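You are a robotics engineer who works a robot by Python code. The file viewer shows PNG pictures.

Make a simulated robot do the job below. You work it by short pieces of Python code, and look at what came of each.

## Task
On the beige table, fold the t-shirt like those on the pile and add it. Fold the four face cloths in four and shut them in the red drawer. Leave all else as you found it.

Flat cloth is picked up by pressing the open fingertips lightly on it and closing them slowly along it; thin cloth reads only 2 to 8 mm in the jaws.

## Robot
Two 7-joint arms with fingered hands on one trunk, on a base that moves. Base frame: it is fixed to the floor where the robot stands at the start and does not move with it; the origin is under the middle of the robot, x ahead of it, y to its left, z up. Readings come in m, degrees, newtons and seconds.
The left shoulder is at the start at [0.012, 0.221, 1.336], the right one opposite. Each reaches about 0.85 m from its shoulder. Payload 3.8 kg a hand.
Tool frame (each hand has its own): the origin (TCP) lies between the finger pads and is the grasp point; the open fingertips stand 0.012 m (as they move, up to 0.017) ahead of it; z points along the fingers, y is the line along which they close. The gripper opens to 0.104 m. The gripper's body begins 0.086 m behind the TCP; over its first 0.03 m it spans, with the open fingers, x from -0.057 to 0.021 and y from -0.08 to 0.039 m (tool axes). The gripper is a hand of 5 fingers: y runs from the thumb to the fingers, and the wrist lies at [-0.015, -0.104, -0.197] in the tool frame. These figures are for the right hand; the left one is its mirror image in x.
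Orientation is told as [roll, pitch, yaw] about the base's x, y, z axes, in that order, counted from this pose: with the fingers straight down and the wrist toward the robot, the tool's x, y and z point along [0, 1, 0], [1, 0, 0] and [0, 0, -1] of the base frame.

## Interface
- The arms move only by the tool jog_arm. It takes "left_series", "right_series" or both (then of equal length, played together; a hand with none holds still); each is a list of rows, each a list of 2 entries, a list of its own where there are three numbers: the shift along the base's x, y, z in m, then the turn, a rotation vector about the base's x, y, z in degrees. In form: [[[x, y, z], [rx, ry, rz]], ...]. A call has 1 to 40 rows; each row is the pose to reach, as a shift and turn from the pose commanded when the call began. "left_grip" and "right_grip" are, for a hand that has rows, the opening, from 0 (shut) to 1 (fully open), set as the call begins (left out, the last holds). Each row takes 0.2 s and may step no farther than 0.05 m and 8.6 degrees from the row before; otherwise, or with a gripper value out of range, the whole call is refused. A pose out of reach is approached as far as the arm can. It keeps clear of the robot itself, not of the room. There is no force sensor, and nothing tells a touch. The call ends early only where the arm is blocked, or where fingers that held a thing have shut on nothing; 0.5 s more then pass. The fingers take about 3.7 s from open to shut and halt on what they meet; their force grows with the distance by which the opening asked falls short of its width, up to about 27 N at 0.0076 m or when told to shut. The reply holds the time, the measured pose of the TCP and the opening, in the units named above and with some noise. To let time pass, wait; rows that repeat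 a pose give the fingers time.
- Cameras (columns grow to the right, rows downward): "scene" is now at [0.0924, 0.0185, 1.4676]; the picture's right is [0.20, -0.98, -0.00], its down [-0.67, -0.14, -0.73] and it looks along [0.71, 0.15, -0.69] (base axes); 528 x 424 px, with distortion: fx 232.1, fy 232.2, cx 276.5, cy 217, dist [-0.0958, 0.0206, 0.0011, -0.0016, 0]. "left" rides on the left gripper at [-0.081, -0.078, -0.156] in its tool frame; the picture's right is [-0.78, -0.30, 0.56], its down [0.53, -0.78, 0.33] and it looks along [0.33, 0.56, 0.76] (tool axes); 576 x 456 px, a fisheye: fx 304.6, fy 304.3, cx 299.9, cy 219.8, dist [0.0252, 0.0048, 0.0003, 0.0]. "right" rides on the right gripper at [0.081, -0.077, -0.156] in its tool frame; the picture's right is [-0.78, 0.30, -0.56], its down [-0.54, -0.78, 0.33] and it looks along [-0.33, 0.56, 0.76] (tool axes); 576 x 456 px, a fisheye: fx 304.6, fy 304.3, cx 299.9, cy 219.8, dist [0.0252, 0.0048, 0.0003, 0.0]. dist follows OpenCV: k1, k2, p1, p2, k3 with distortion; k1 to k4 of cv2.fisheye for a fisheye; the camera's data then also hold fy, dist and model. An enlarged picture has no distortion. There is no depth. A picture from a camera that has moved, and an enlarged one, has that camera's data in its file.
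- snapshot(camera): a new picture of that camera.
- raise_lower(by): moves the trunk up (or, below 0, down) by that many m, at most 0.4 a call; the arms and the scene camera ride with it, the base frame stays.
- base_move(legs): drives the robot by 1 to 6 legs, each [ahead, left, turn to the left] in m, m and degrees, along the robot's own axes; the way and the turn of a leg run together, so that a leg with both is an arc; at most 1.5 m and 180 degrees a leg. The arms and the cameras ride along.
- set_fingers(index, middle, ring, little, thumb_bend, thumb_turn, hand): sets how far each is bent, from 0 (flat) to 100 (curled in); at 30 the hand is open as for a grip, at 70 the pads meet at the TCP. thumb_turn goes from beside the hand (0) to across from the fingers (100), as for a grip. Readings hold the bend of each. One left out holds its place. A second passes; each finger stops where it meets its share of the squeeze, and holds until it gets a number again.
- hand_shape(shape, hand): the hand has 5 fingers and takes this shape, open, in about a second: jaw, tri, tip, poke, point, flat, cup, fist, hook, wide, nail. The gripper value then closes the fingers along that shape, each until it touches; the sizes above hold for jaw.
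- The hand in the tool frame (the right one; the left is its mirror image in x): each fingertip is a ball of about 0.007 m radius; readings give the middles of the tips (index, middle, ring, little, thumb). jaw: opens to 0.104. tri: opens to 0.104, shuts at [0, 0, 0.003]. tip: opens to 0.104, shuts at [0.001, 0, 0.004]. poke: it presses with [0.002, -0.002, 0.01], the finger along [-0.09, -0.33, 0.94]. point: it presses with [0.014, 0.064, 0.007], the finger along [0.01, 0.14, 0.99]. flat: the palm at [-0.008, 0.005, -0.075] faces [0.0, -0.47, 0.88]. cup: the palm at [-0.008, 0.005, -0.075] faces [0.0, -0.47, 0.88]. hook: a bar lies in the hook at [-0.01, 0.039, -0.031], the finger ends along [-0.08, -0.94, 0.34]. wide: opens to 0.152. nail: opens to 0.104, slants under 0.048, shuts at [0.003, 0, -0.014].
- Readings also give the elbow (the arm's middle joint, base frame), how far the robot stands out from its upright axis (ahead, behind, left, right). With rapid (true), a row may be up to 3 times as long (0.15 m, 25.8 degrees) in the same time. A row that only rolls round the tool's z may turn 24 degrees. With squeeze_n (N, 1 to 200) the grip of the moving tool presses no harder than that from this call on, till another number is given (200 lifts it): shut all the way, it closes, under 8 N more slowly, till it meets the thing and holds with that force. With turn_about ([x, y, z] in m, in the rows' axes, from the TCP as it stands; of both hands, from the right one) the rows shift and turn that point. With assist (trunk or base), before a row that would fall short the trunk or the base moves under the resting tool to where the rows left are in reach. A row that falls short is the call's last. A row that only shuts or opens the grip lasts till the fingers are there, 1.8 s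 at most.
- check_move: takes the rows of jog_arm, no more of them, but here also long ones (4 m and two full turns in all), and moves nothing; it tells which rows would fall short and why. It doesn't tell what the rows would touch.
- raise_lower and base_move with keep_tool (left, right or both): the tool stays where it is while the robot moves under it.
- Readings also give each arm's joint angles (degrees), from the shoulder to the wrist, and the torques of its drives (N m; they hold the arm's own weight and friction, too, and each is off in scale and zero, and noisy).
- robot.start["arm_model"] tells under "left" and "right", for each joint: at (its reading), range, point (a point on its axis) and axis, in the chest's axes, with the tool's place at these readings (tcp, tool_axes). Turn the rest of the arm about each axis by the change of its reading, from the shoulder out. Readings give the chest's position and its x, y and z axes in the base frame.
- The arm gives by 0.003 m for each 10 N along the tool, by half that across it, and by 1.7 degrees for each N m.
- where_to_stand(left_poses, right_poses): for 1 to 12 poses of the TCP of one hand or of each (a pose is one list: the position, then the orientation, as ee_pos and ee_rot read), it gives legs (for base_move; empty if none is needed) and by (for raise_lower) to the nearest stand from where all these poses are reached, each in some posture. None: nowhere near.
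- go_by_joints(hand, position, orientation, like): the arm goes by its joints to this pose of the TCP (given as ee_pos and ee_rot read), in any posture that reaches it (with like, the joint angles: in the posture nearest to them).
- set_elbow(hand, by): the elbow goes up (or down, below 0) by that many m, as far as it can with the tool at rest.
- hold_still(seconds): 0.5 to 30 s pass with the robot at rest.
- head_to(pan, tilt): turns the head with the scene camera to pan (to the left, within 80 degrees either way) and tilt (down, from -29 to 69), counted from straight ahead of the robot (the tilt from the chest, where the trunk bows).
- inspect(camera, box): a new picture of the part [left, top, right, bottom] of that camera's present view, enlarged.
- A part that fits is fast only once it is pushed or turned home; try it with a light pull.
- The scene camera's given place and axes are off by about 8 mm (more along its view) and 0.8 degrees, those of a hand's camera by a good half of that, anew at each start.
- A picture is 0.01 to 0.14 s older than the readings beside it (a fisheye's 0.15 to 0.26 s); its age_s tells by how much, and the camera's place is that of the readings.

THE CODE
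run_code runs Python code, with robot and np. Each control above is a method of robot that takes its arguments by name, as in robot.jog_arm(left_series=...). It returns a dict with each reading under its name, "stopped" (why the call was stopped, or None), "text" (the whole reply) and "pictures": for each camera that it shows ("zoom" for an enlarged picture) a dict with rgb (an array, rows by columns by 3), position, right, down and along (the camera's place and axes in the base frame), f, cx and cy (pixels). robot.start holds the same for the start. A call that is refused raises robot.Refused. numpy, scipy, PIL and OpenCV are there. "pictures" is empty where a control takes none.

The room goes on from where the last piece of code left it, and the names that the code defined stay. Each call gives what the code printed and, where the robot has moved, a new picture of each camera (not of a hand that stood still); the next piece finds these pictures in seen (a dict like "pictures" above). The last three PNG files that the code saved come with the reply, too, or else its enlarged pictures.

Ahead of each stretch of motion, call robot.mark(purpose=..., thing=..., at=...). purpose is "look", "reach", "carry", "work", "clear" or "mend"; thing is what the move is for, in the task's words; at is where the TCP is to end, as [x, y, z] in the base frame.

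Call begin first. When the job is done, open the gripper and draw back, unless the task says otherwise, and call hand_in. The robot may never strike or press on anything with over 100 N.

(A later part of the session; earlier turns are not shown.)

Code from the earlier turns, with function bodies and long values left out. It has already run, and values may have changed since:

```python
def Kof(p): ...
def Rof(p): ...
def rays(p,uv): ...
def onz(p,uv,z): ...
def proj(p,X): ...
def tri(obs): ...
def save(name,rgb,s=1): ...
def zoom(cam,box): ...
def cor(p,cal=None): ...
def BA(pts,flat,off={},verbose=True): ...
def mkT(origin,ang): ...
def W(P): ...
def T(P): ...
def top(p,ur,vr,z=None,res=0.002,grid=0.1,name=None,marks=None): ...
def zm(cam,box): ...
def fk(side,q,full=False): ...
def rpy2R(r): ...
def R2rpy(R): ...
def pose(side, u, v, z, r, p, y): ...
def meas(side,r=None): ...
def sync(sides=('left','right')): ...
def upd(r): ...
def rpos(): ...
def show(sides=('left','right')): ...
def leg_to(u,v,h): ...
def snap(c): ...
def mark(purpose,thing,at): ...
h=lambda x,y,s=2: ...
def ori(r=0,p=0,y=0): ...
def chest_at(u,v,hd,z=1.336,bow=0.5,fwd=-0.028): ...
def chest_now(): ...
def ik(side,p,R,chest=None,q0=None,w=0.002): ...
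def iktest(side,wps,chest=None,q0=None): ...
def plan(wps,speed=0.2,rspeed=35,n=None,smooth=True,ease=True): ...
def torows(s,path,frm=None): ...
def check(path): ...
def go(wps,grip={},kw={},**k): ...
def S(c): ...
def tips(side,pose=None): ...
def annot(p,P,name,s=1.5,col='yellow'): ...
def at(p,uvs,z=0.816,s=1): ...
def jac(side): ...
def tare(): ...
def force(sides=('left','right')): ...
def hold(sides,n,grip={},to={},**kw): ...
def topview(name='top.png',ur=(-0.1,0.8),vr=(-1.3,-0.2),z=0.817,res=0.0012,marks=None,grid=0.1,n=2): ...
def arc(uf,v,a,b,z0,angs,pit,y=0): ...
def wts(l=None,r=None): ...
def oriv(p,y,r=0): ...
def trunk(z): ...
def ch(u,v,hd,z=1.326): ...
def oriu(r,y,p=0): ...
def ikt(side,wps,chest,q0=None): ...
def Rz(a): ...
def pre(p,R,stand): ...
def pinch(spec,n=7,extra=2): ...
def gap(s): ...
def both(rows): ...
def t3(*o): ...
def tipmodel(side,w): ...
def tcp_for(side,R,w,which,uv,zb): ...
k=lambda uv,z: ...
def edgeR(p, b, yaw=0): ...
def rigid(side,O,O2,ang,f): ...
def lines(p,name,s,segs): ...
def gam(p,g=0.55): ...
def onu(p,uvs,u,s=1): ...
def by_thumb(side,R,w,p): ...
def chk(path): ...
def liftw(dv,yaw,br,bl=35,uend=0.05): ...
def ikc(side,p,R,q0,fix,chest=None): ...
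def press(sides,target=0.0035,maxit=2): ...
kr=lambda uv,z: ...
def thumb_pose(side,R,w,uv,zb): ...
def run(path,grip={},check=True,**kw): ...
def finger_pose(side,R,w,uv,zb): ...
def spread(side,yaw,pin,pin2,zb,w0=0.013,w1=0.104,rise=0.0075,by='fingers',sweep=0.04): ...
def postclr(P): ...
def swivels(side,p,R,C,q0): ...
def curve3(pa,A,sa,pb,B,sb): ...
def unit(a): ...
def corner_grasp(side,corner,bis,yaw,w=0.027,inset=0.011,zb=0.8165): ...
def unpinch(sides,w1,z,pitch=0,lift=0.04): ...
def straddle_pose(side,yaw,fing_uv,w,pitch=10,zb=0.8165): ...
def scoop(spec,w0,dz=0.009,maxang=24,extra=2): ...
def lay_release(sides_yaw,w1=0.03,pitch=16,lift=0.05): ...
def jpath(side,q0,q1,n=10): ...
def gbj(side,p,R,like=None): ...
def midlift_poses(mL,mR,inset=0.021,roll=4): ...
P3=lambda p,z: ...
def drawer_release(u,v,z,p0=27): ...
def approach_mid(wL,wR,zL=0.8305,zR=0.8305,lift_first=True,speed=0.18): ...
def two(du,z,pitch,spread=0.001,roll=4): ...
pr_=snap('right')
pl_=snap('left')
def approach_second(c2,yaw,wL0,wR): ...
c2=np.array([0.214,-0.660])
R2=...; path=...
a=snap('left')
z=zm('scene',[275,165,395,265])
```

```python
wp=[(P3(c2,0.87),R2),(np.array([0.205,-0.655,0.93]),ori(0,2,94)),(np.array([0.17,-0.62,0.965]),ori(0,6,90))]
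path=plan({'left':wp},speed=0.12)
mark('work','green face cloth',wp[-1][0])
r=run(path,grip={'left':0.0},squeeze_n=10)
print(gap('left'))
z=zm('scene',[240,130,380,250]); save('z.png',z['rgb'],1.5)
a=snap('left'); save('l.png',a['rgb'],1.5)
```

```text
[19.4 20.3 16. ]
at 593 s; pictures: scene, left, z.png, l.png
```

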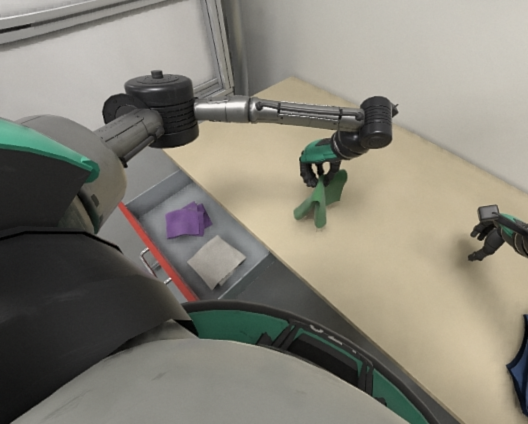

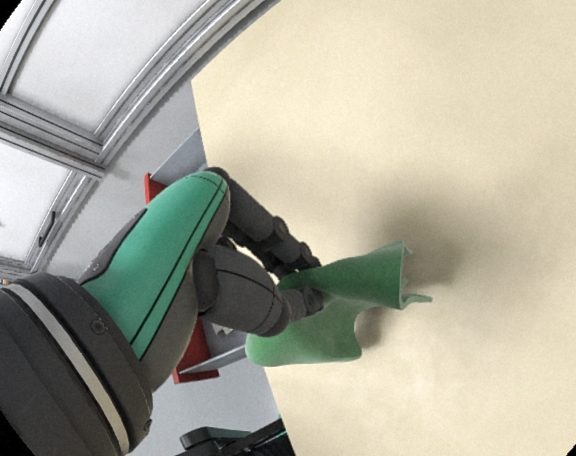

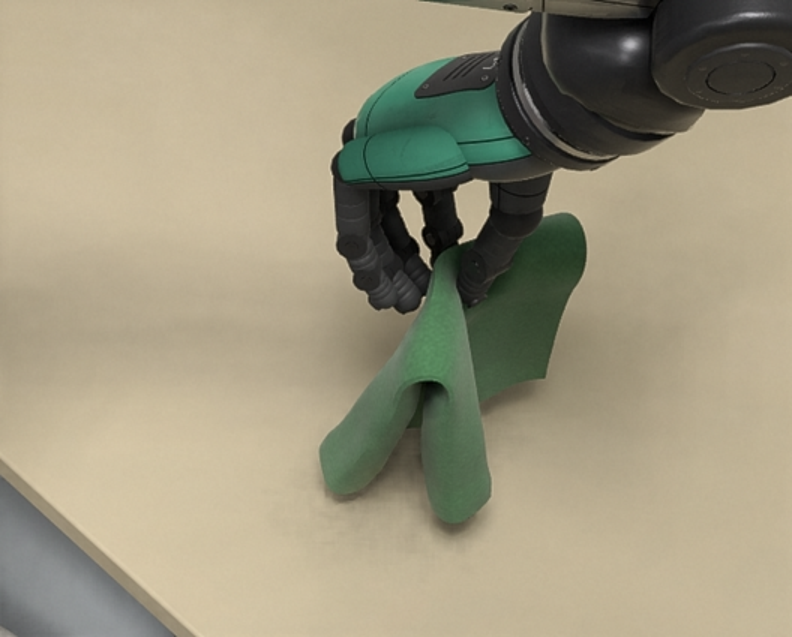

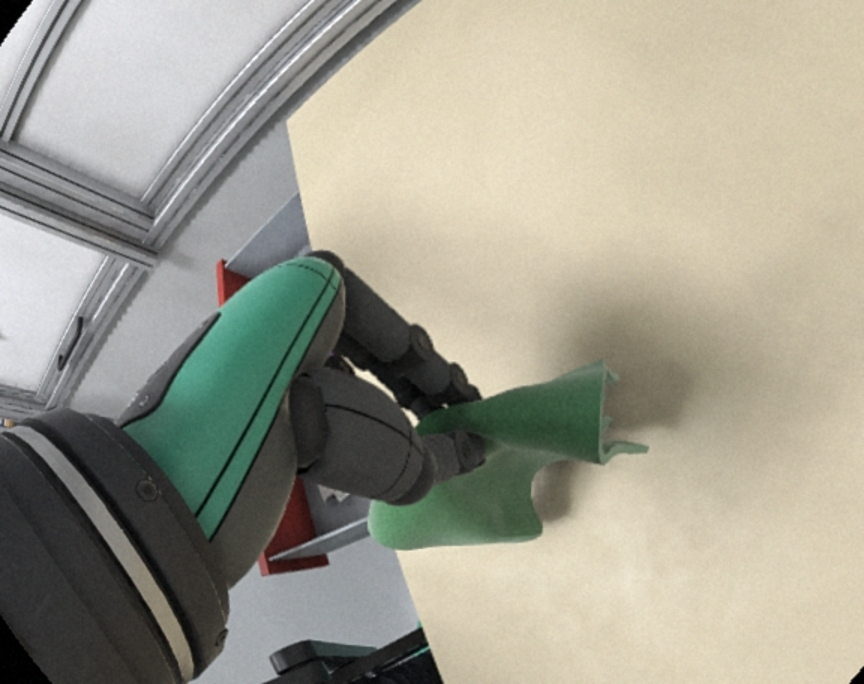

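```python
wp=[(np.array([0.09,-0.53,0.965]),ori(0,9,87)),(np.array([-0.02,-0.45,0.96]),ori(0,12,85)),(np.array([-0.10,-0.46,0.925]),ori(0,14,88)),(np.array([-0.11,-0.515,0.872]),ori(0,14,90)),(np.array([-0.11,-0.543,0.845]),ori(0,15,90))]
path=plan({'left':wp},speed=0.18); print(len(path['left']),chk(path))
mark('carry','green face cloth',wp[-1][0])
r=run(path)
print(gap('left')); show(['left'])
a=snap('left'); save('l.png',a['rgb'],1.5)
z=zm('scene',[150,190,270,300]); save('z.png',z['rgb'],1.6)
```

```text
14 ['every row is in reach']
[18.9 20.3 16. ]
t 598.3 robot [-0.2489 -0.8604 15.1839] chest [-0.2676 -0.8647  1.2766] bow 1.9 out [0.55, 0.37, 0.56, 0.54]
left [-0.1093 -0.5427  0.8442] [ 0.5 14.6 90.5] w 0.0 err [ 0.7  0.3 -0.8] q [54.2, 76.3, -103.9, 139.0, 31.9, -86.5, 151.5] elbow [-0.2924 -0.3543  1.2111]
at 598 s; pictures: scene, left, l.png, z.png
```

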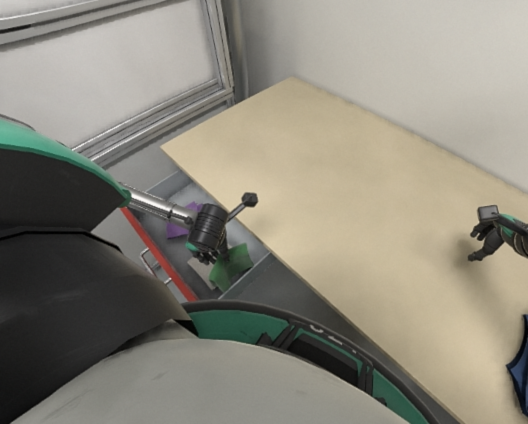

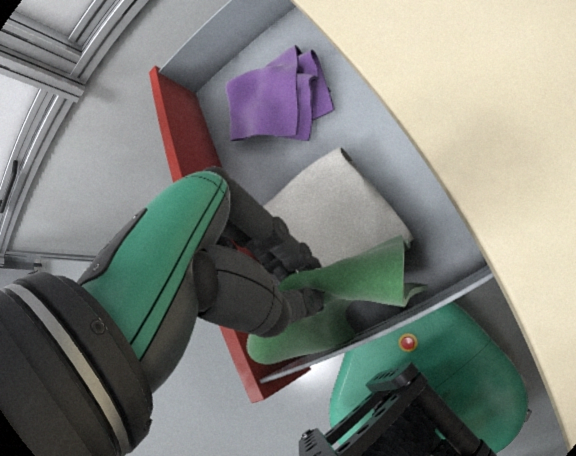

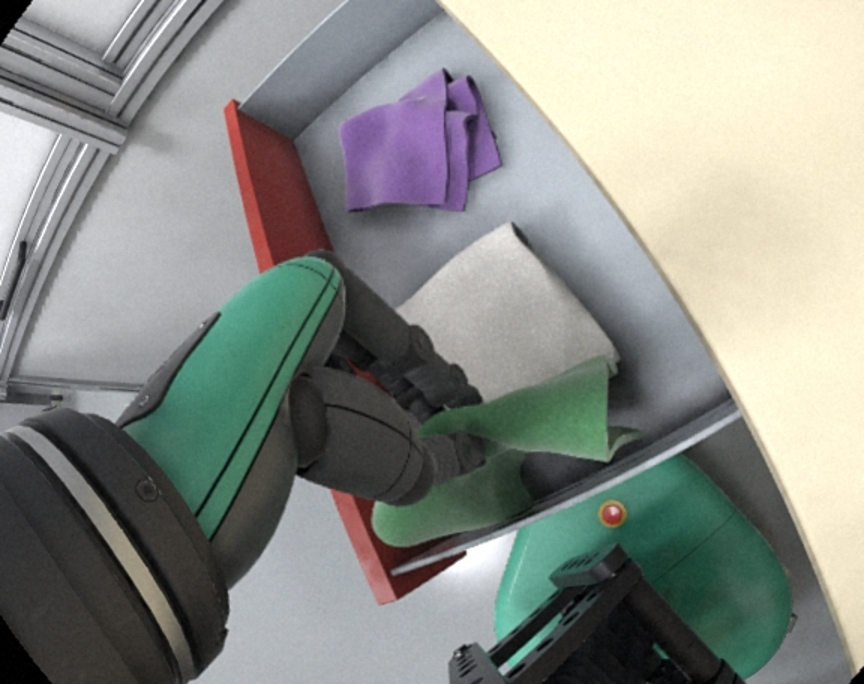

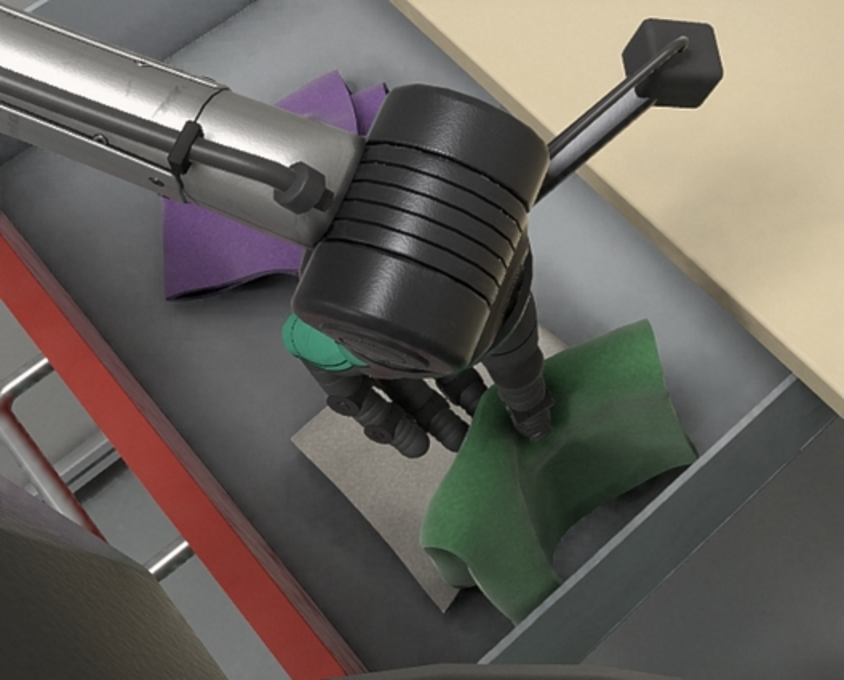

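```python
print(t3((z,481,274,1.6),(a,513,224,1.5)), t3((z,653,410,1.6),(a,620,360,1.5)))
```

```text
(array([-0.0609, -0.4175,  0.7191]), [0.002, 0.002]) (array([-0.0475, -0.5418,  0.7155]), [0.0005, 0.0005])
at 598 s; pictures: none, as the robot has not moved
```

```python
wp=[(np.array([-0.11,-0.522,0.835]),ori(0,16,90)),(np.array([-0.11,-0.505,0.808]),ori(0,19,90)),(np.array([-0.11,-0.465,0.773]),ori(0,24,90)),(np.array([-0.11,-0.412,0.746]),ori(0,28,90))]
path=plan({'left':wp},speed=0.09,rspeed=30); print(len(path['left']))
mark('carry','green face cloth',wp[-1][0])
r=run(path)
print(gap('left')); show(['left'])
z=zm('scene',[150,190,270,300]); save('z.png',z['rgb'],1.6)
a=snap('left'); save('l.png',a['rgb'],1.5)
```

```text
11
[19.8 21.2 16.9]
t 601.5 robot [-0.2489 -0.8604 15.1839] chest [-0.2676 -0.8645  1.2766] bow 1.9 out [0.55, 0.37, 0.57, 0.54]
left [-0.1097 -0.4124  0.746 ] [ 0.5 28.  90.4] w 0.0 err [ 0.3 -0.4  0. ] q [49.7, 82.6, -103.1, 107.4, 49.0, -45.8, 122.1] elbow [-0.3209 -0.3537  1.2262]
at 602 s; pictures: scene, left, z.png, l.png
```

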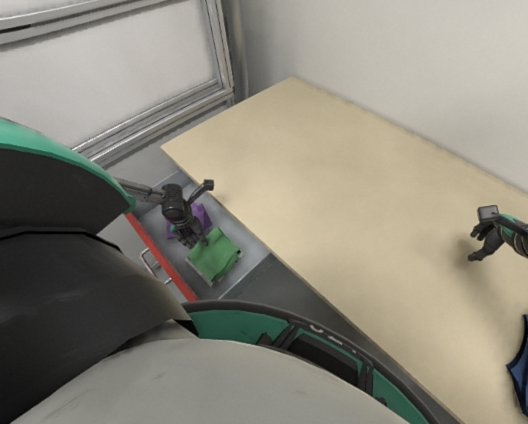

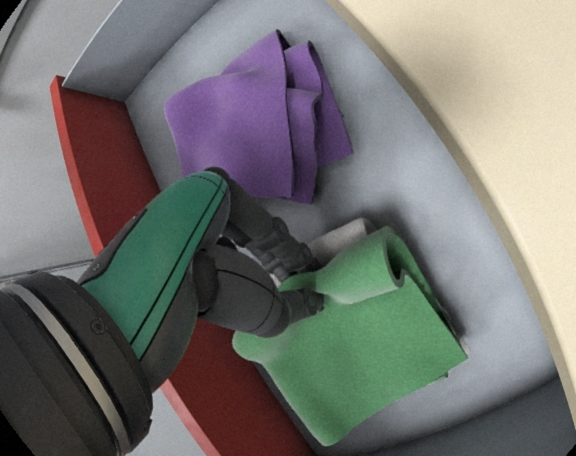

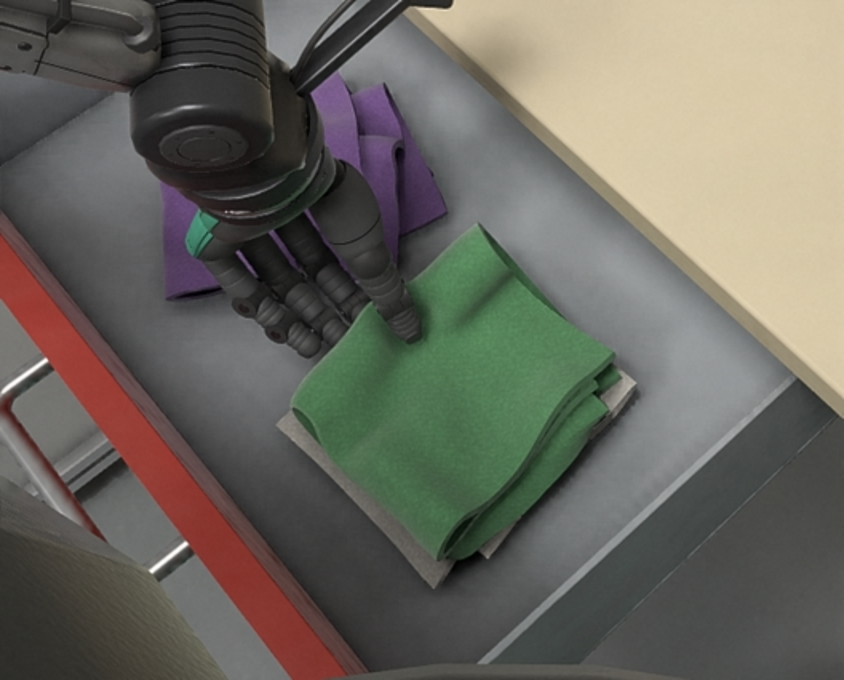

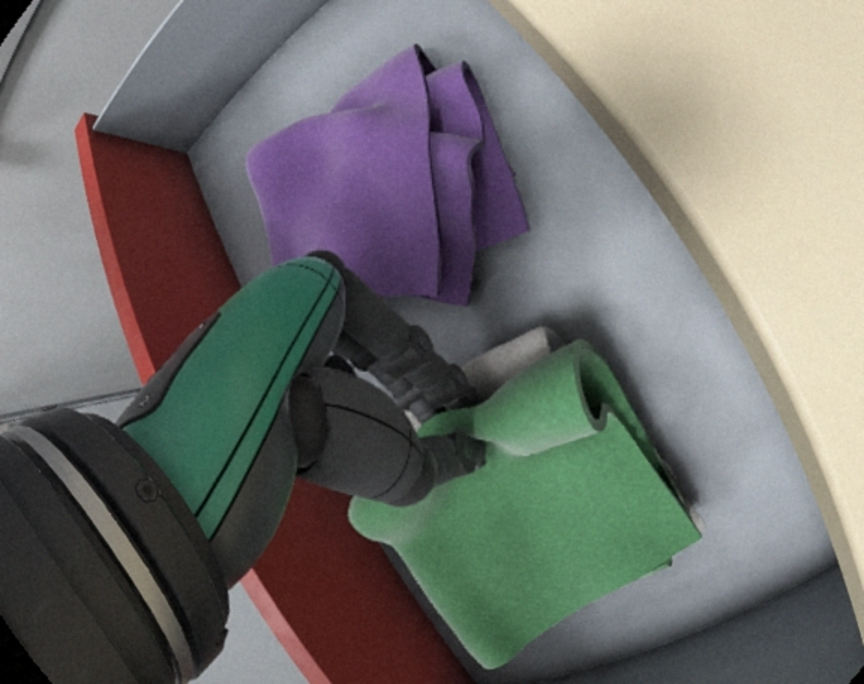

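```python
path=drawer_release(-0.11,-0.412,0.746,28)
path['left']=path['left'][:-1]
mark('clear','green face cloth',path['left'][-1][0])
r=run(path,grip={'left':0.5},squeeze_n=200)
show(['left'])
z=zm('scene',[150,190,270,300]); save('z.png',z['rgb'],1.6)
a=snap('left'); save('l.png',a['rgb'],1.5)
z2=zm('left',[200,60,420,280]); save('z2.png',z2['rgb'],1.5)
```

```text
t 603.7 robot [-0.2489 -0.8604 15.1839] chest [-0.2675 -0.8646  1.2765] bow 1.9 out [0.55, 0.37, 0.58, 0.54]
left [-0.1096 -0.3887  0.8237] [ 0.2 14.  90.2] w 0.052 err [ 0.4 -0.7 -0.3] q [52.1, 91.9, -98.2, 123.1, 37.2, -63.6, 129.4] elbow [-0.3534 -0.3554  1.2601]
at 604 s; pictures: scene, left, z.png, l.png, z2.png
```

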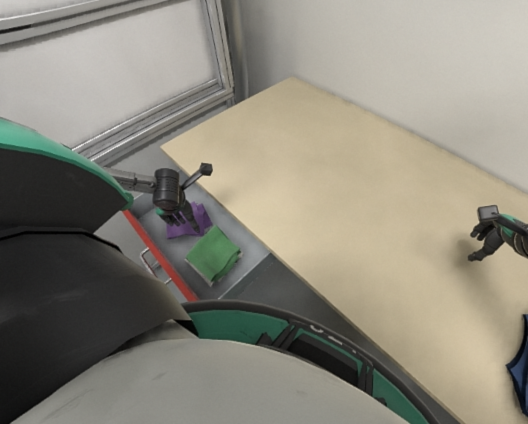

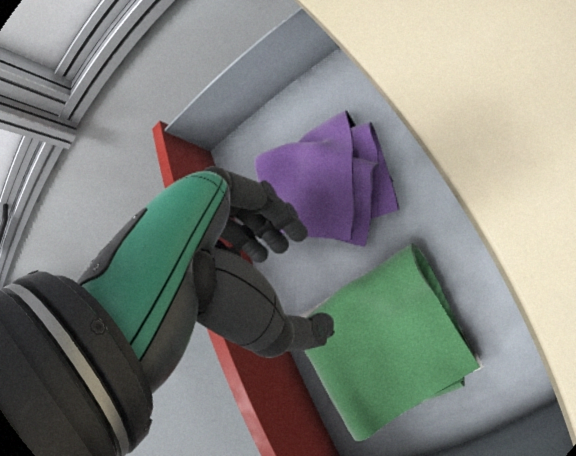

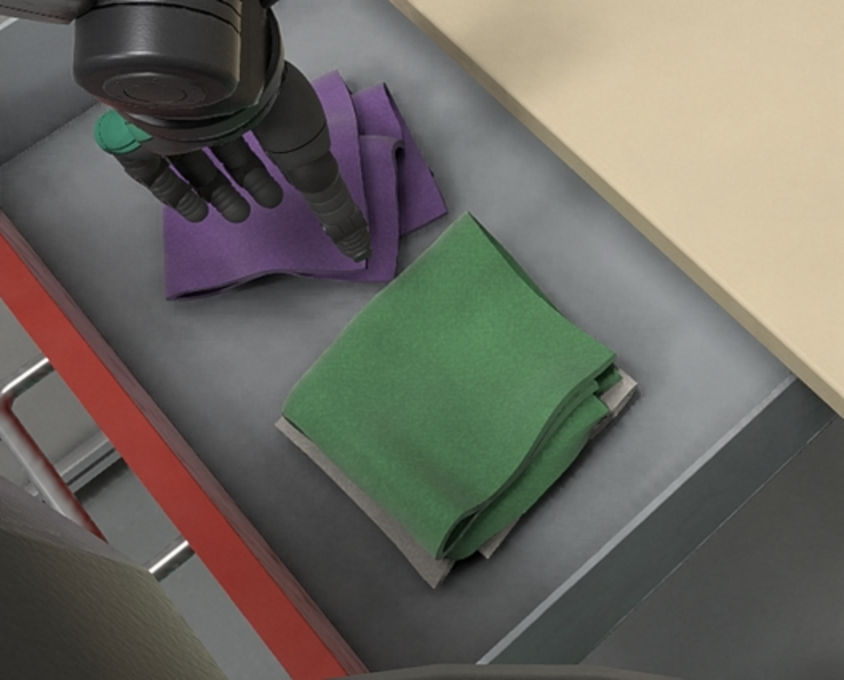

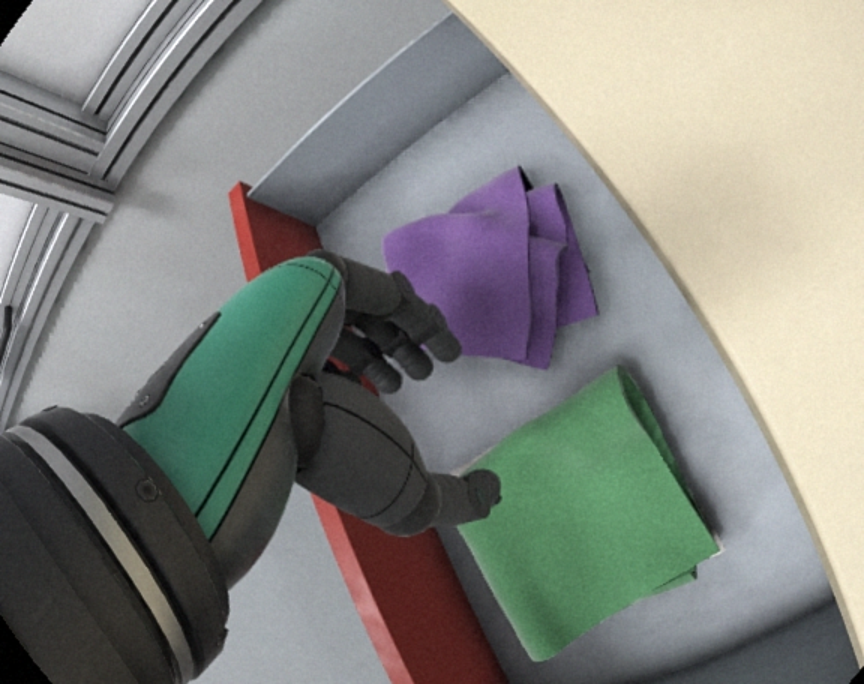

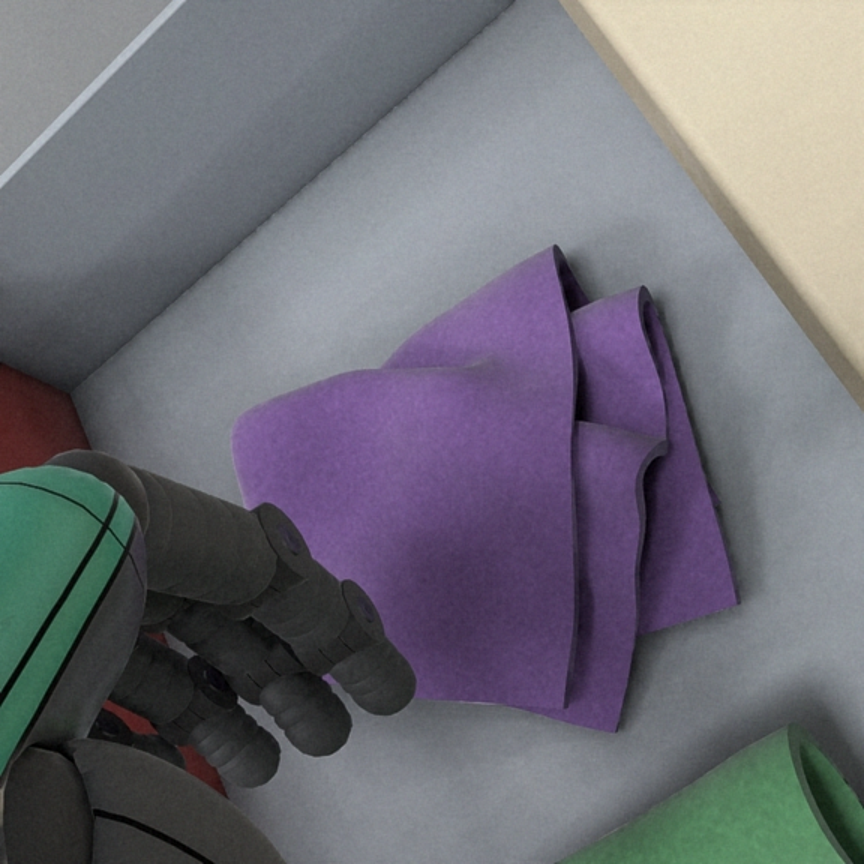

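```python
for n_,(a1,a2) in dict(F=((339,71),(555,246)),G=((385,83),(645,288)),L2=((447,213),(739,603)),L3=((395,281),(617,731)),pleat=((401,145),(665,448))).items():
    print(n_,t3((z,a1[0],a1[1],1.6),(z2,a2[0],a2[1],1.5)))
for zz in (0.705,0.715,0.725): print(zz,at(z2,[(555,246),(470,292),(385,366),(590,303),(232,432)],zz,1.5)[:,:2].tolist())
import dis
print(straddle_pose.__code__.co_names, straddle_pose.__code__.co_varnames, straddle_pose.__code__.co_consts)
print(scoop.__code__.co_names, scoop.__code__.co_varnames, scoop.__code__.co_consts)
print([ (j['range']) for j in robot.start['arm_model']['left']['joints']] if 'joints' in robot.start['arm_model']['left'] else robot.start['arm_model']['left'].keys())
```

```text
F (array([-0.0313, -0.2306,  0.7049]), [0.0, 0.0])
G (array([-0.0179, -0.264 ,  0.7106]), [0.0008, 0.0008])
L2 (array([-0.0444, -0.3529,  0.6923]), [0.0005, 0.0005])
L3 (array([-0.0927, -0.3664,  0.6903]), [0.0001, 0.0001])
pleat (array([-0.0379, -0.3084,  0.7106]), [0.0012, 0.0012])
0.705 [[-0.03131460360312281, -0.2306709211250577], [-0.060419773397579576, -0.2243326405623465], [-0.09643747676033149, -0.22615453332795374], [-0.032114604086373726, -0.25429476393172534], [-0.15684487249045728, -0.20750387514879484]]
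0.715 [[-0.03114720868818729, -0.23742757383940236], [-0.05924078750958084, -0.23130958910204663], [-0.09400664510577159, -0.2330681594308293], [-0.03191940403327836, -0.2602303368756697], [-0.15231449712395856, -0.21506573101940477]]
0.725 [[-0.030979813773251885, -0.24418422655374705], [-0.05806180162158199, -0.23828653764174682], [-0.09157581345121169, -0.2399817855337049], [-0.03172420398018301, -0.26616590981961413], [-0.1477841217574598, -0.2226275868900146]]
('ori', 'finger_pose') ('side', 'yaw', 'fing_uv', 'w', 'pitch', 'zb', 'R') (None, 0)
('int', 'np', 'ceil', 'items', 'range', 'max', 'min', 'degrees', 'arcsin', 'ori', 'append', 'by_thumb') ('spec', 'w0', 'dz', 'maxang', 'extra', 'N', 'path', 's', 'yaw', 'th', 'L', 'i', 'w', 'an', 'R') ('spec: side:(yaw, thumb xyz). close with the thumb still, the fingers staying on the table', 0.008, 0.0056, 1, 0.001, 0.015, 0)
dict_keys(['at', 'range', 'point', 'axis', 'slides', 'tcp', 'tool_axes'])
at 604 s; pictures: none, as the robot has not moved
```

```python
print(robot.start['arm_model']['left']['range'])
sp=straddle_pose('left',90,(-0.054,-0.204),0.032,pitch=10,zb=0.694)
print(sp)
ps,Rs=sp
print(np.round(ps+(Rs@np.array(tipmodel('left',0.032)).T).T,4))
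wp=[(np.array([-0.09,-0.32,0.805]),ori(0,12,90)),(np.array([ps[0]-0.003,ps[1]-0.005,0.76]),Rs),(ps+[0,0,0.022],Rs),(ps+[0,0,0.004],Rs)]
path=plan({'left':wp},speed=0.14); print(len(path['left']),chk(path))
```

```text
[[-66.0, 170.0], [-23.0, 147.0], [-147.0, 147.0], [2.0, 144.0], [-164.0, 164.0], [-115.0, 115.0], [-172.0, 172.0]]
(array([-0.0515, -0.226 ,  0.7089]), array([[-1.    ,  0.    , -0.    ],
       [ 0.    ,  0.9848, -0.1736],
       [ 0.    , -0.1736, -0.9848]]))
[[-0.0455 -0.204   0.701 ]
 [-0.0625 -0.204   0.701 ]
 [-0.079  -0.2023  0.7048]
 [-0.0945 -0.1991  0.7174]
 [-0.0515 -0.2501  0.7101]]
10 ['every row is in reach']
at 604 s; pictures: scene
```

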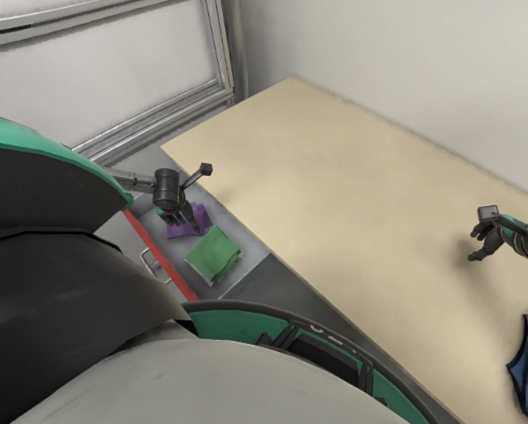

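```python
mark('mend','purple face cloth',ps)
r=run(path,grip={'left':0.032/0.104})
show(['left']); print(tips('left'))
z=zm('scene',[130,160,240,260]); save('z.png',z['rgb'],1.6)
z2=zm('left',[220,170,460,400]); save('z2.png',z2['rgb'],1.5)
```

```text
t 606.0 robot [-0.2489 -0.8604 15.1839] chest [-0.2677 -0.8646  1.2766] bow 1.9 out [0.55, 0.37, 0.63, 0.54]
left [-0.0507 -0.2264  0.7128] [ 0.3 10.2 90.1] w 0.0299 err [ 0.8 -0.5 -0.1] q [52.0, 67.6, -102.4, 70.5, 49.5, -41.2, 111.5] elbow [-0.2587 -0.3644  1.1821]
[[-0.0457 -0.2045  0.7046]
 [-0.0617 -0.205   0.7043]
 [-0.0784 -0.2035  0.7083]
 [-0.0925 -0.1987  0.7204]
 [-0.0508 -0.2507  0.7143]]
at 606 s; pictures: scene, left, z.png, z2.png
```

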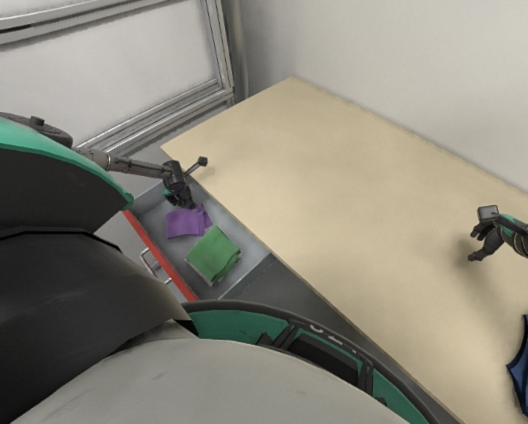

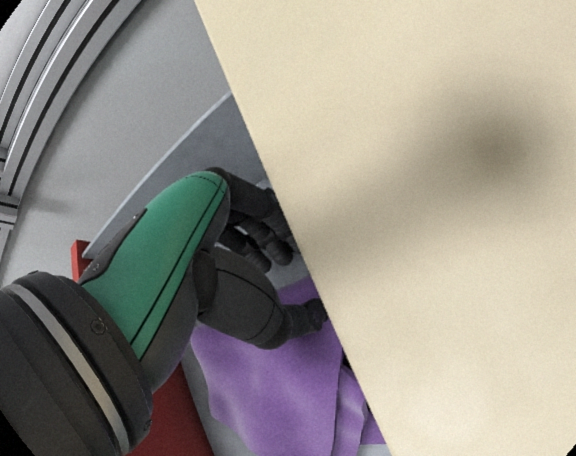

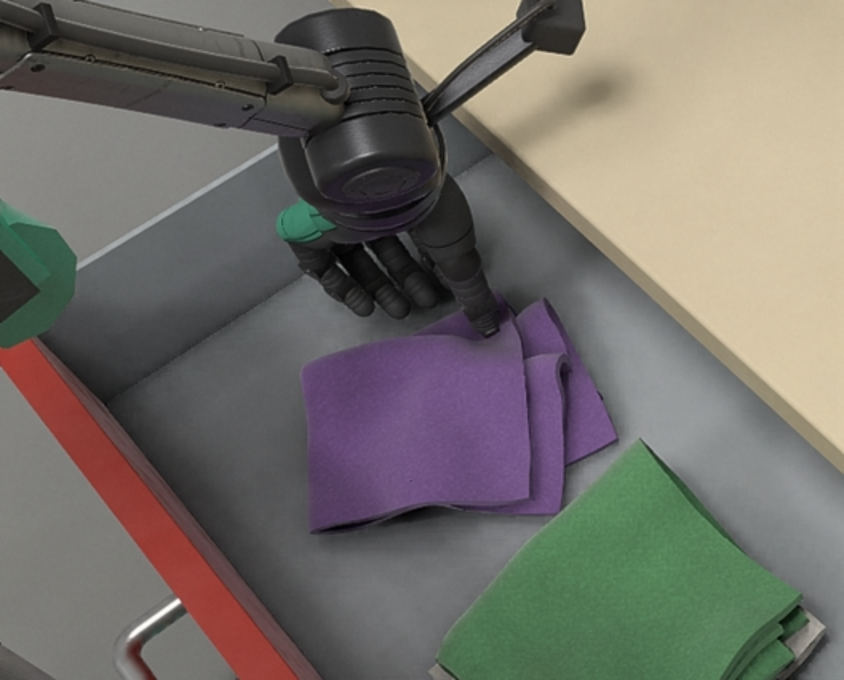

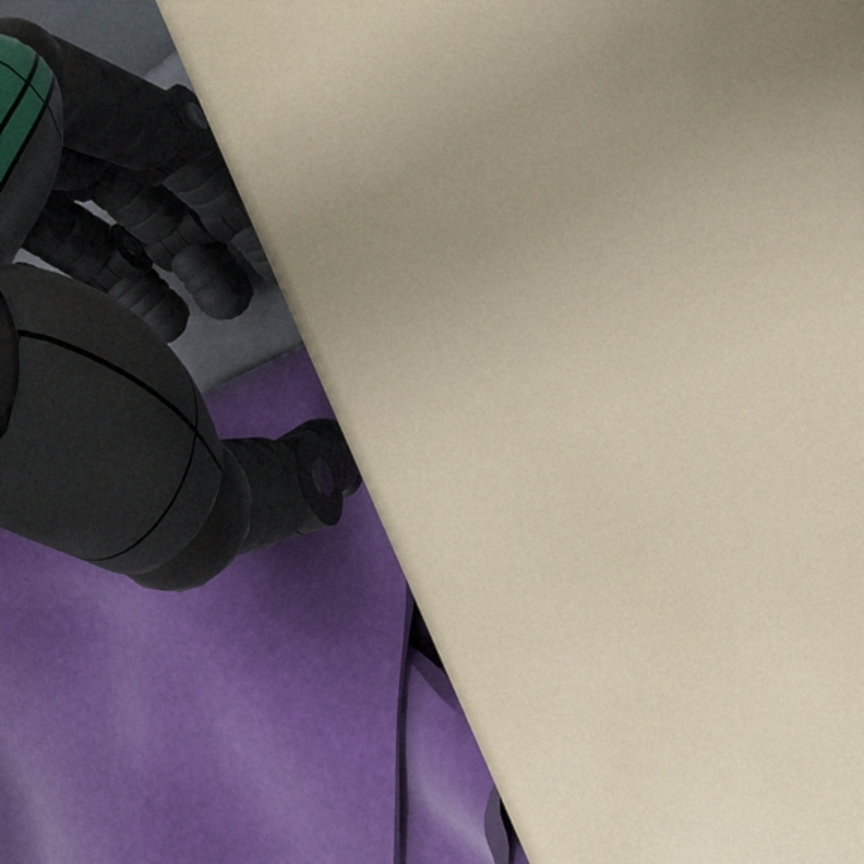

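```python
r=run({'left':[(ps+[0,0,0.0],Rs),(ps+[0,0,-0.003],Rs)]})
show(['left']); print(tips('left'))
```

```text
t 606.9 robot [-0.2489 -0.8604 15.1839] chest [-0.2681 -0.8653  1.2767] bow 1.9 out [0.55, 0.37, 0.63, 0.54]
left [-0.0505 -0.226   0.7082] [ 0.2 10.1 90.2] w 0.0338 err [ 1.  -0.   2.3] q [51.3, 66.7, -102.3, 69.1, 49.5, -40.5, 111.6] elbow [-0.256  -0.3654  1.1781]
[[-0.0445 -0.2046  0.7003]
 [-0.0615 -0.2046  0.6997]
 [-0.0783 -0.2031  0.7037]
 [-0.0924 -0.1983  0.7158]
 [-0.0504 -0.2506  0.7104]]
at 607 s; pictures: scene, left
```

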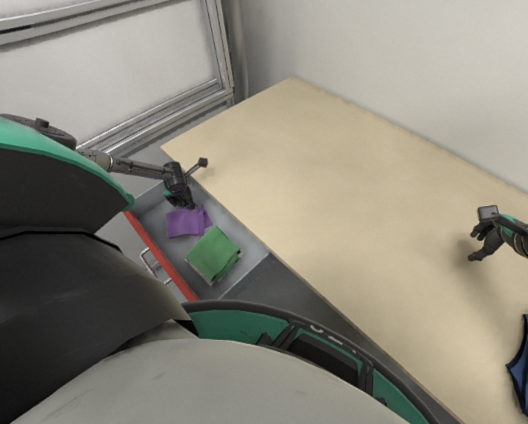

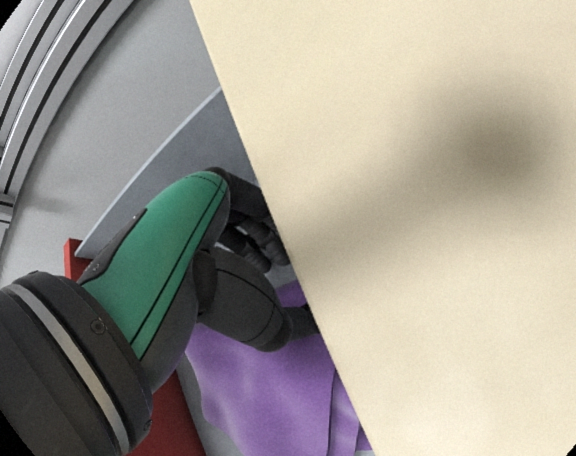

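```python
path=scoop({'left':(90,np.array([-0.0515,-0.2501,0.7092]))},0.032)
print(type(path)); 
for p_,R_ in path['left']: print(np.round(p_,4), round(np.degrees(np.arcsin(-R_[2,1])),1))
r=run(path,grip={'left':0.0})
print(gap('left')); show(['left'])
z=zm('scene',[130,160,240,260]); save('z.png',z['rgb'],1.6)
```

```text
<class 'dict'>
[-0.0515 -0.2287  0.7077] 12.1
[-0.0515 -0.2315  0.7077] 13.9
[-0.0515 -0.2343  0.7077] 16.4
[-0.0515 -0.237   0.7076] 20.0
[-0.0515 -0.2378  0.7076] 21.4
[-0.0515 -0.2378  0.7076] 21.4
[-0.0515 -0.2378  0.7076] 21.4
[17.  16.3 13.4]
t 608.8 robot [-0.2489 -0.8604 15.1839] chest [-0.2676 -0.865   1.2766] bow 1.9 out [0.55, 0.37, 0.62, 0.54]
left [-0.0508 -0.2384  0.7086] [ 0.5 21.3 90.5] w 0.0 err [ 0.7 -0.6  1. ] q [50.8, 66.6, -99.7, 63.8, 72.7, -37.9, 89.3] elbow [-0.256  -0.3654  1.1781]
at 609 s; pictures: scene, left, z.png
```

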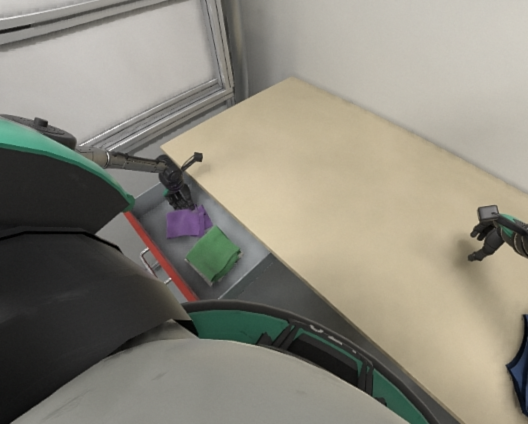

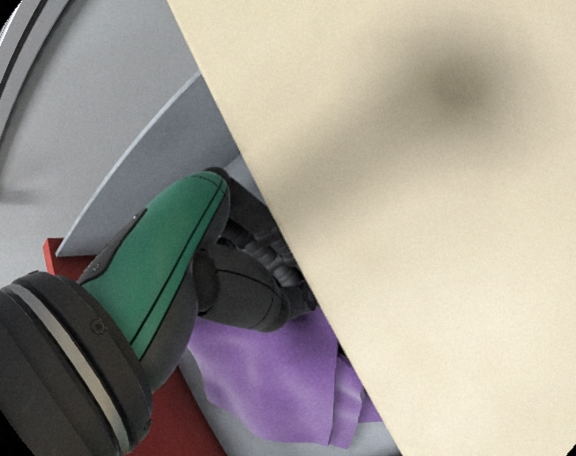

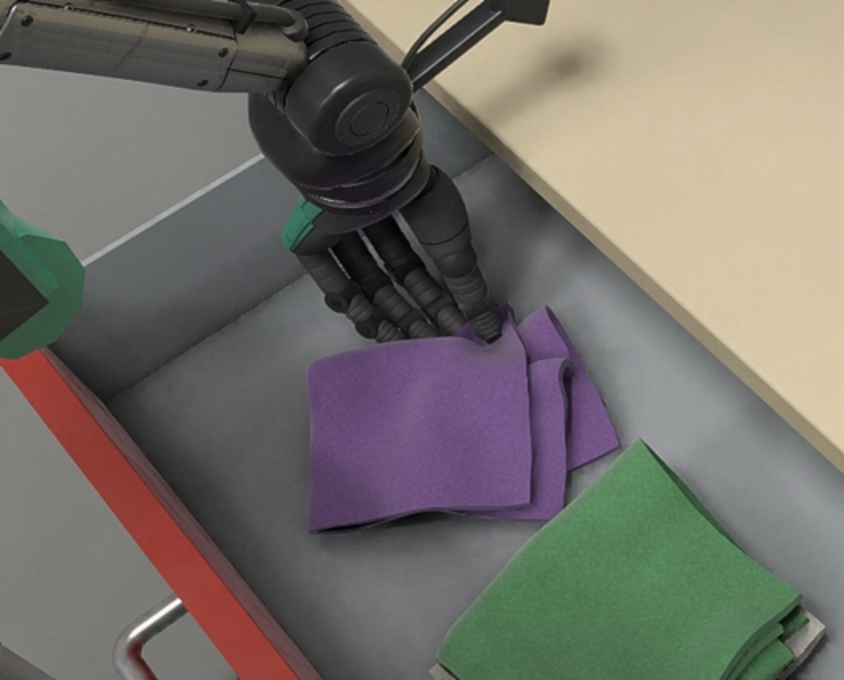

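```python
wp=[(np.array([-0.06,-0.236,0.75]),ori(0,18,90)),(np.array([-0.085,-0.235,0.86]),ori(0,8,88)),(np.array([-0.085,-0.24,1.0]),ori(0,0,75))]
path=plan({'left':wp},speed=0.15); print(len(path['left']),chk(path))
mark('mend','purple face cloth',wp[-1][0])
r=run(path)
print(gap('left')); show(['left'])
b=snap('scene'); save('s.png',b['rgb'],1.6)
z=zm('scene',[100,100,260,290]); save('z.png',z['rgb'],1.6)
```

```text
11 ['every row is in reach']
[14.2 10.8 12.1]
t 611.4 robot [-0.2489 -0.8604 15.1839] chest [-0.2677 -0.8648  1.2765] bow 1.9 out [0.55, 0.37, 0.61, 0.54]
left [-0.0843 -0.2409  0.9997] [ 0.1  0.  75.2] w 0.0 err [ 0.7 -0.9 -0.3] q [68.3, 111.1, -85.9, 122.3, 47.7, -63.6, 87.8] elbow [-0.4308 -0.387   1.3091]
at 612 s; pictures: scene, left, s.png, z.png
```

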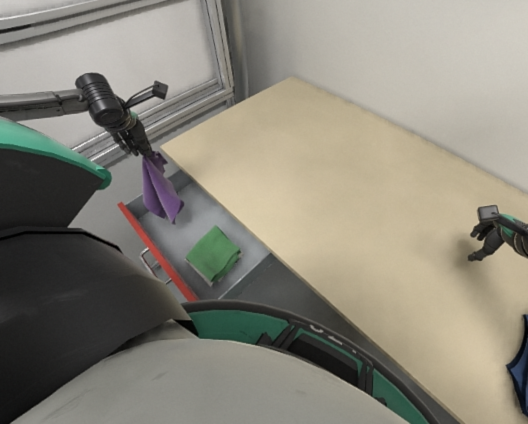

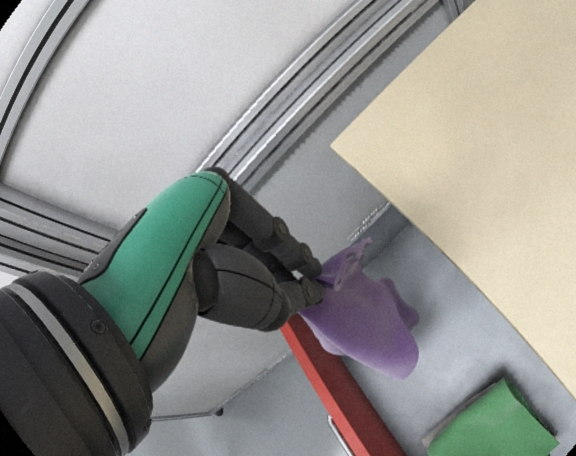

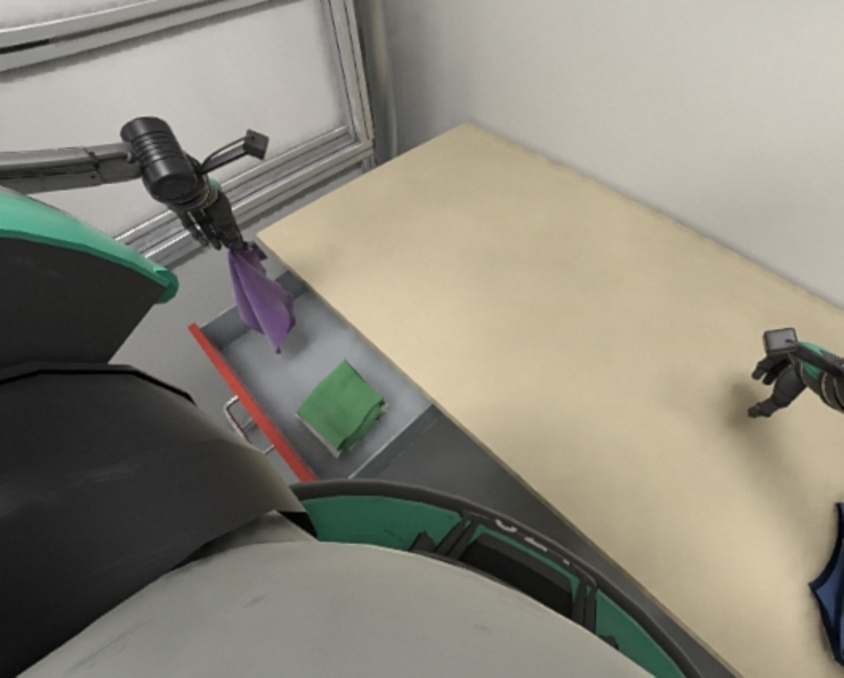

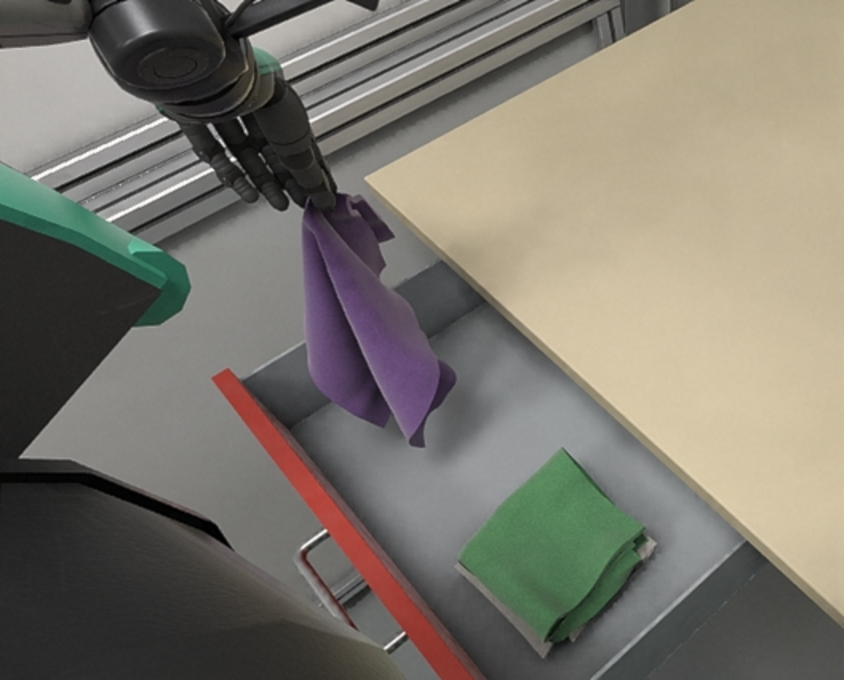

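```python
wp=[(np.array([-0.06,-0.27,1.08]),ori(0,-3,62)),(np.array([0.06,-0.38,1.125]),ori(0,-8,38)),(np.array([0.19,-0.58,1.125]),ori(0,-10,12)),(np.array([0.22,-0.76,1.12]),ori(0,-10,0))]
path=plan({'left':wp},speed=0.2); print(len(path['left']),chk(path))
print(ikt('left',wp,chest_now()))
```

```text
18 ['every row is in reach']
  l [-0.06 -0.27  1.08] err 0mm 0deg [ 73 116 -76 129  56 -65  72] elb [-0.45 -0.4   1.32] wr [-0.13 -0.36  1.27]
  l [ 0.06  -0.38   1.125] err 0mm 0deg [ 77  96 -70 132  55 -71  65] elb [-0.37 -0.36  1.29] wr [-0.05 -0.45  1.31]
  l [ 0.19  -0.58   1.125] err 0mm 0deg [ 82  59 -74 124  48 -76  63] elb [-0.18 -0.37  1.25] wr [ 0.05 -0.59  1.3 ]
  l [ 0.22 -0.76  1.12] err 0mm 0deg [ 84  30 -79 115  43 -81  68] elb [-0.06 -0.45  1.25] wr [ 0.08 -0.74  1.3 ]
[ 84.1834  29.8546 -79.0527 114.6122  43.3357 -80.9993  68.3483]
at 615 s; pictures: scene
```

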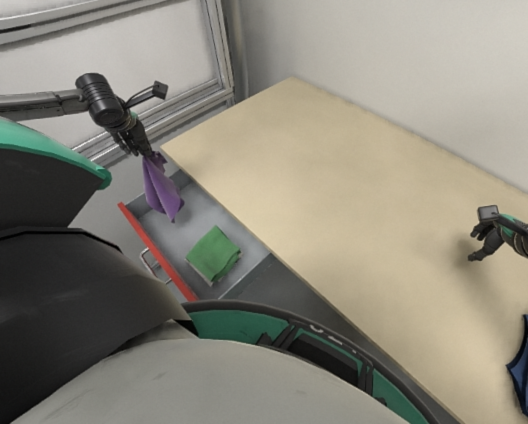

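```python
mark('mend','purple face cloth',wp[-1][0])
r=run(path)
print(gap('left')); show(['left'])
b=snap('scene'); save('s.png',b['rgb'],1.6)
c=snap('right'); save('r.png',c['rgb'],1.5)
a=snap('left'); save('l.png',a['rgb'],1.5)
```

```text
[14.5  7.9 10.3]
t 619.8 robot [-0.2489 -0.8604 15.1839] chest [-0.2673 -0.8646  1.2764] bow 1.9 out [0.55, 0.37, 0.4, 0.54]
left [ 0.2208 -0.7603  1.1193] [  0.2 -10.1   0.3] w 0.0 err [ 0.8 -0.3 -0.7] q [80.7, 28.8, -75.8, 114.5, 41.1, -83.3, 66.5] elbow [-0.0621 -0.4585  1.23  ]
at 621 s; pictures: scene, left, s.png, r.png, l.png
```

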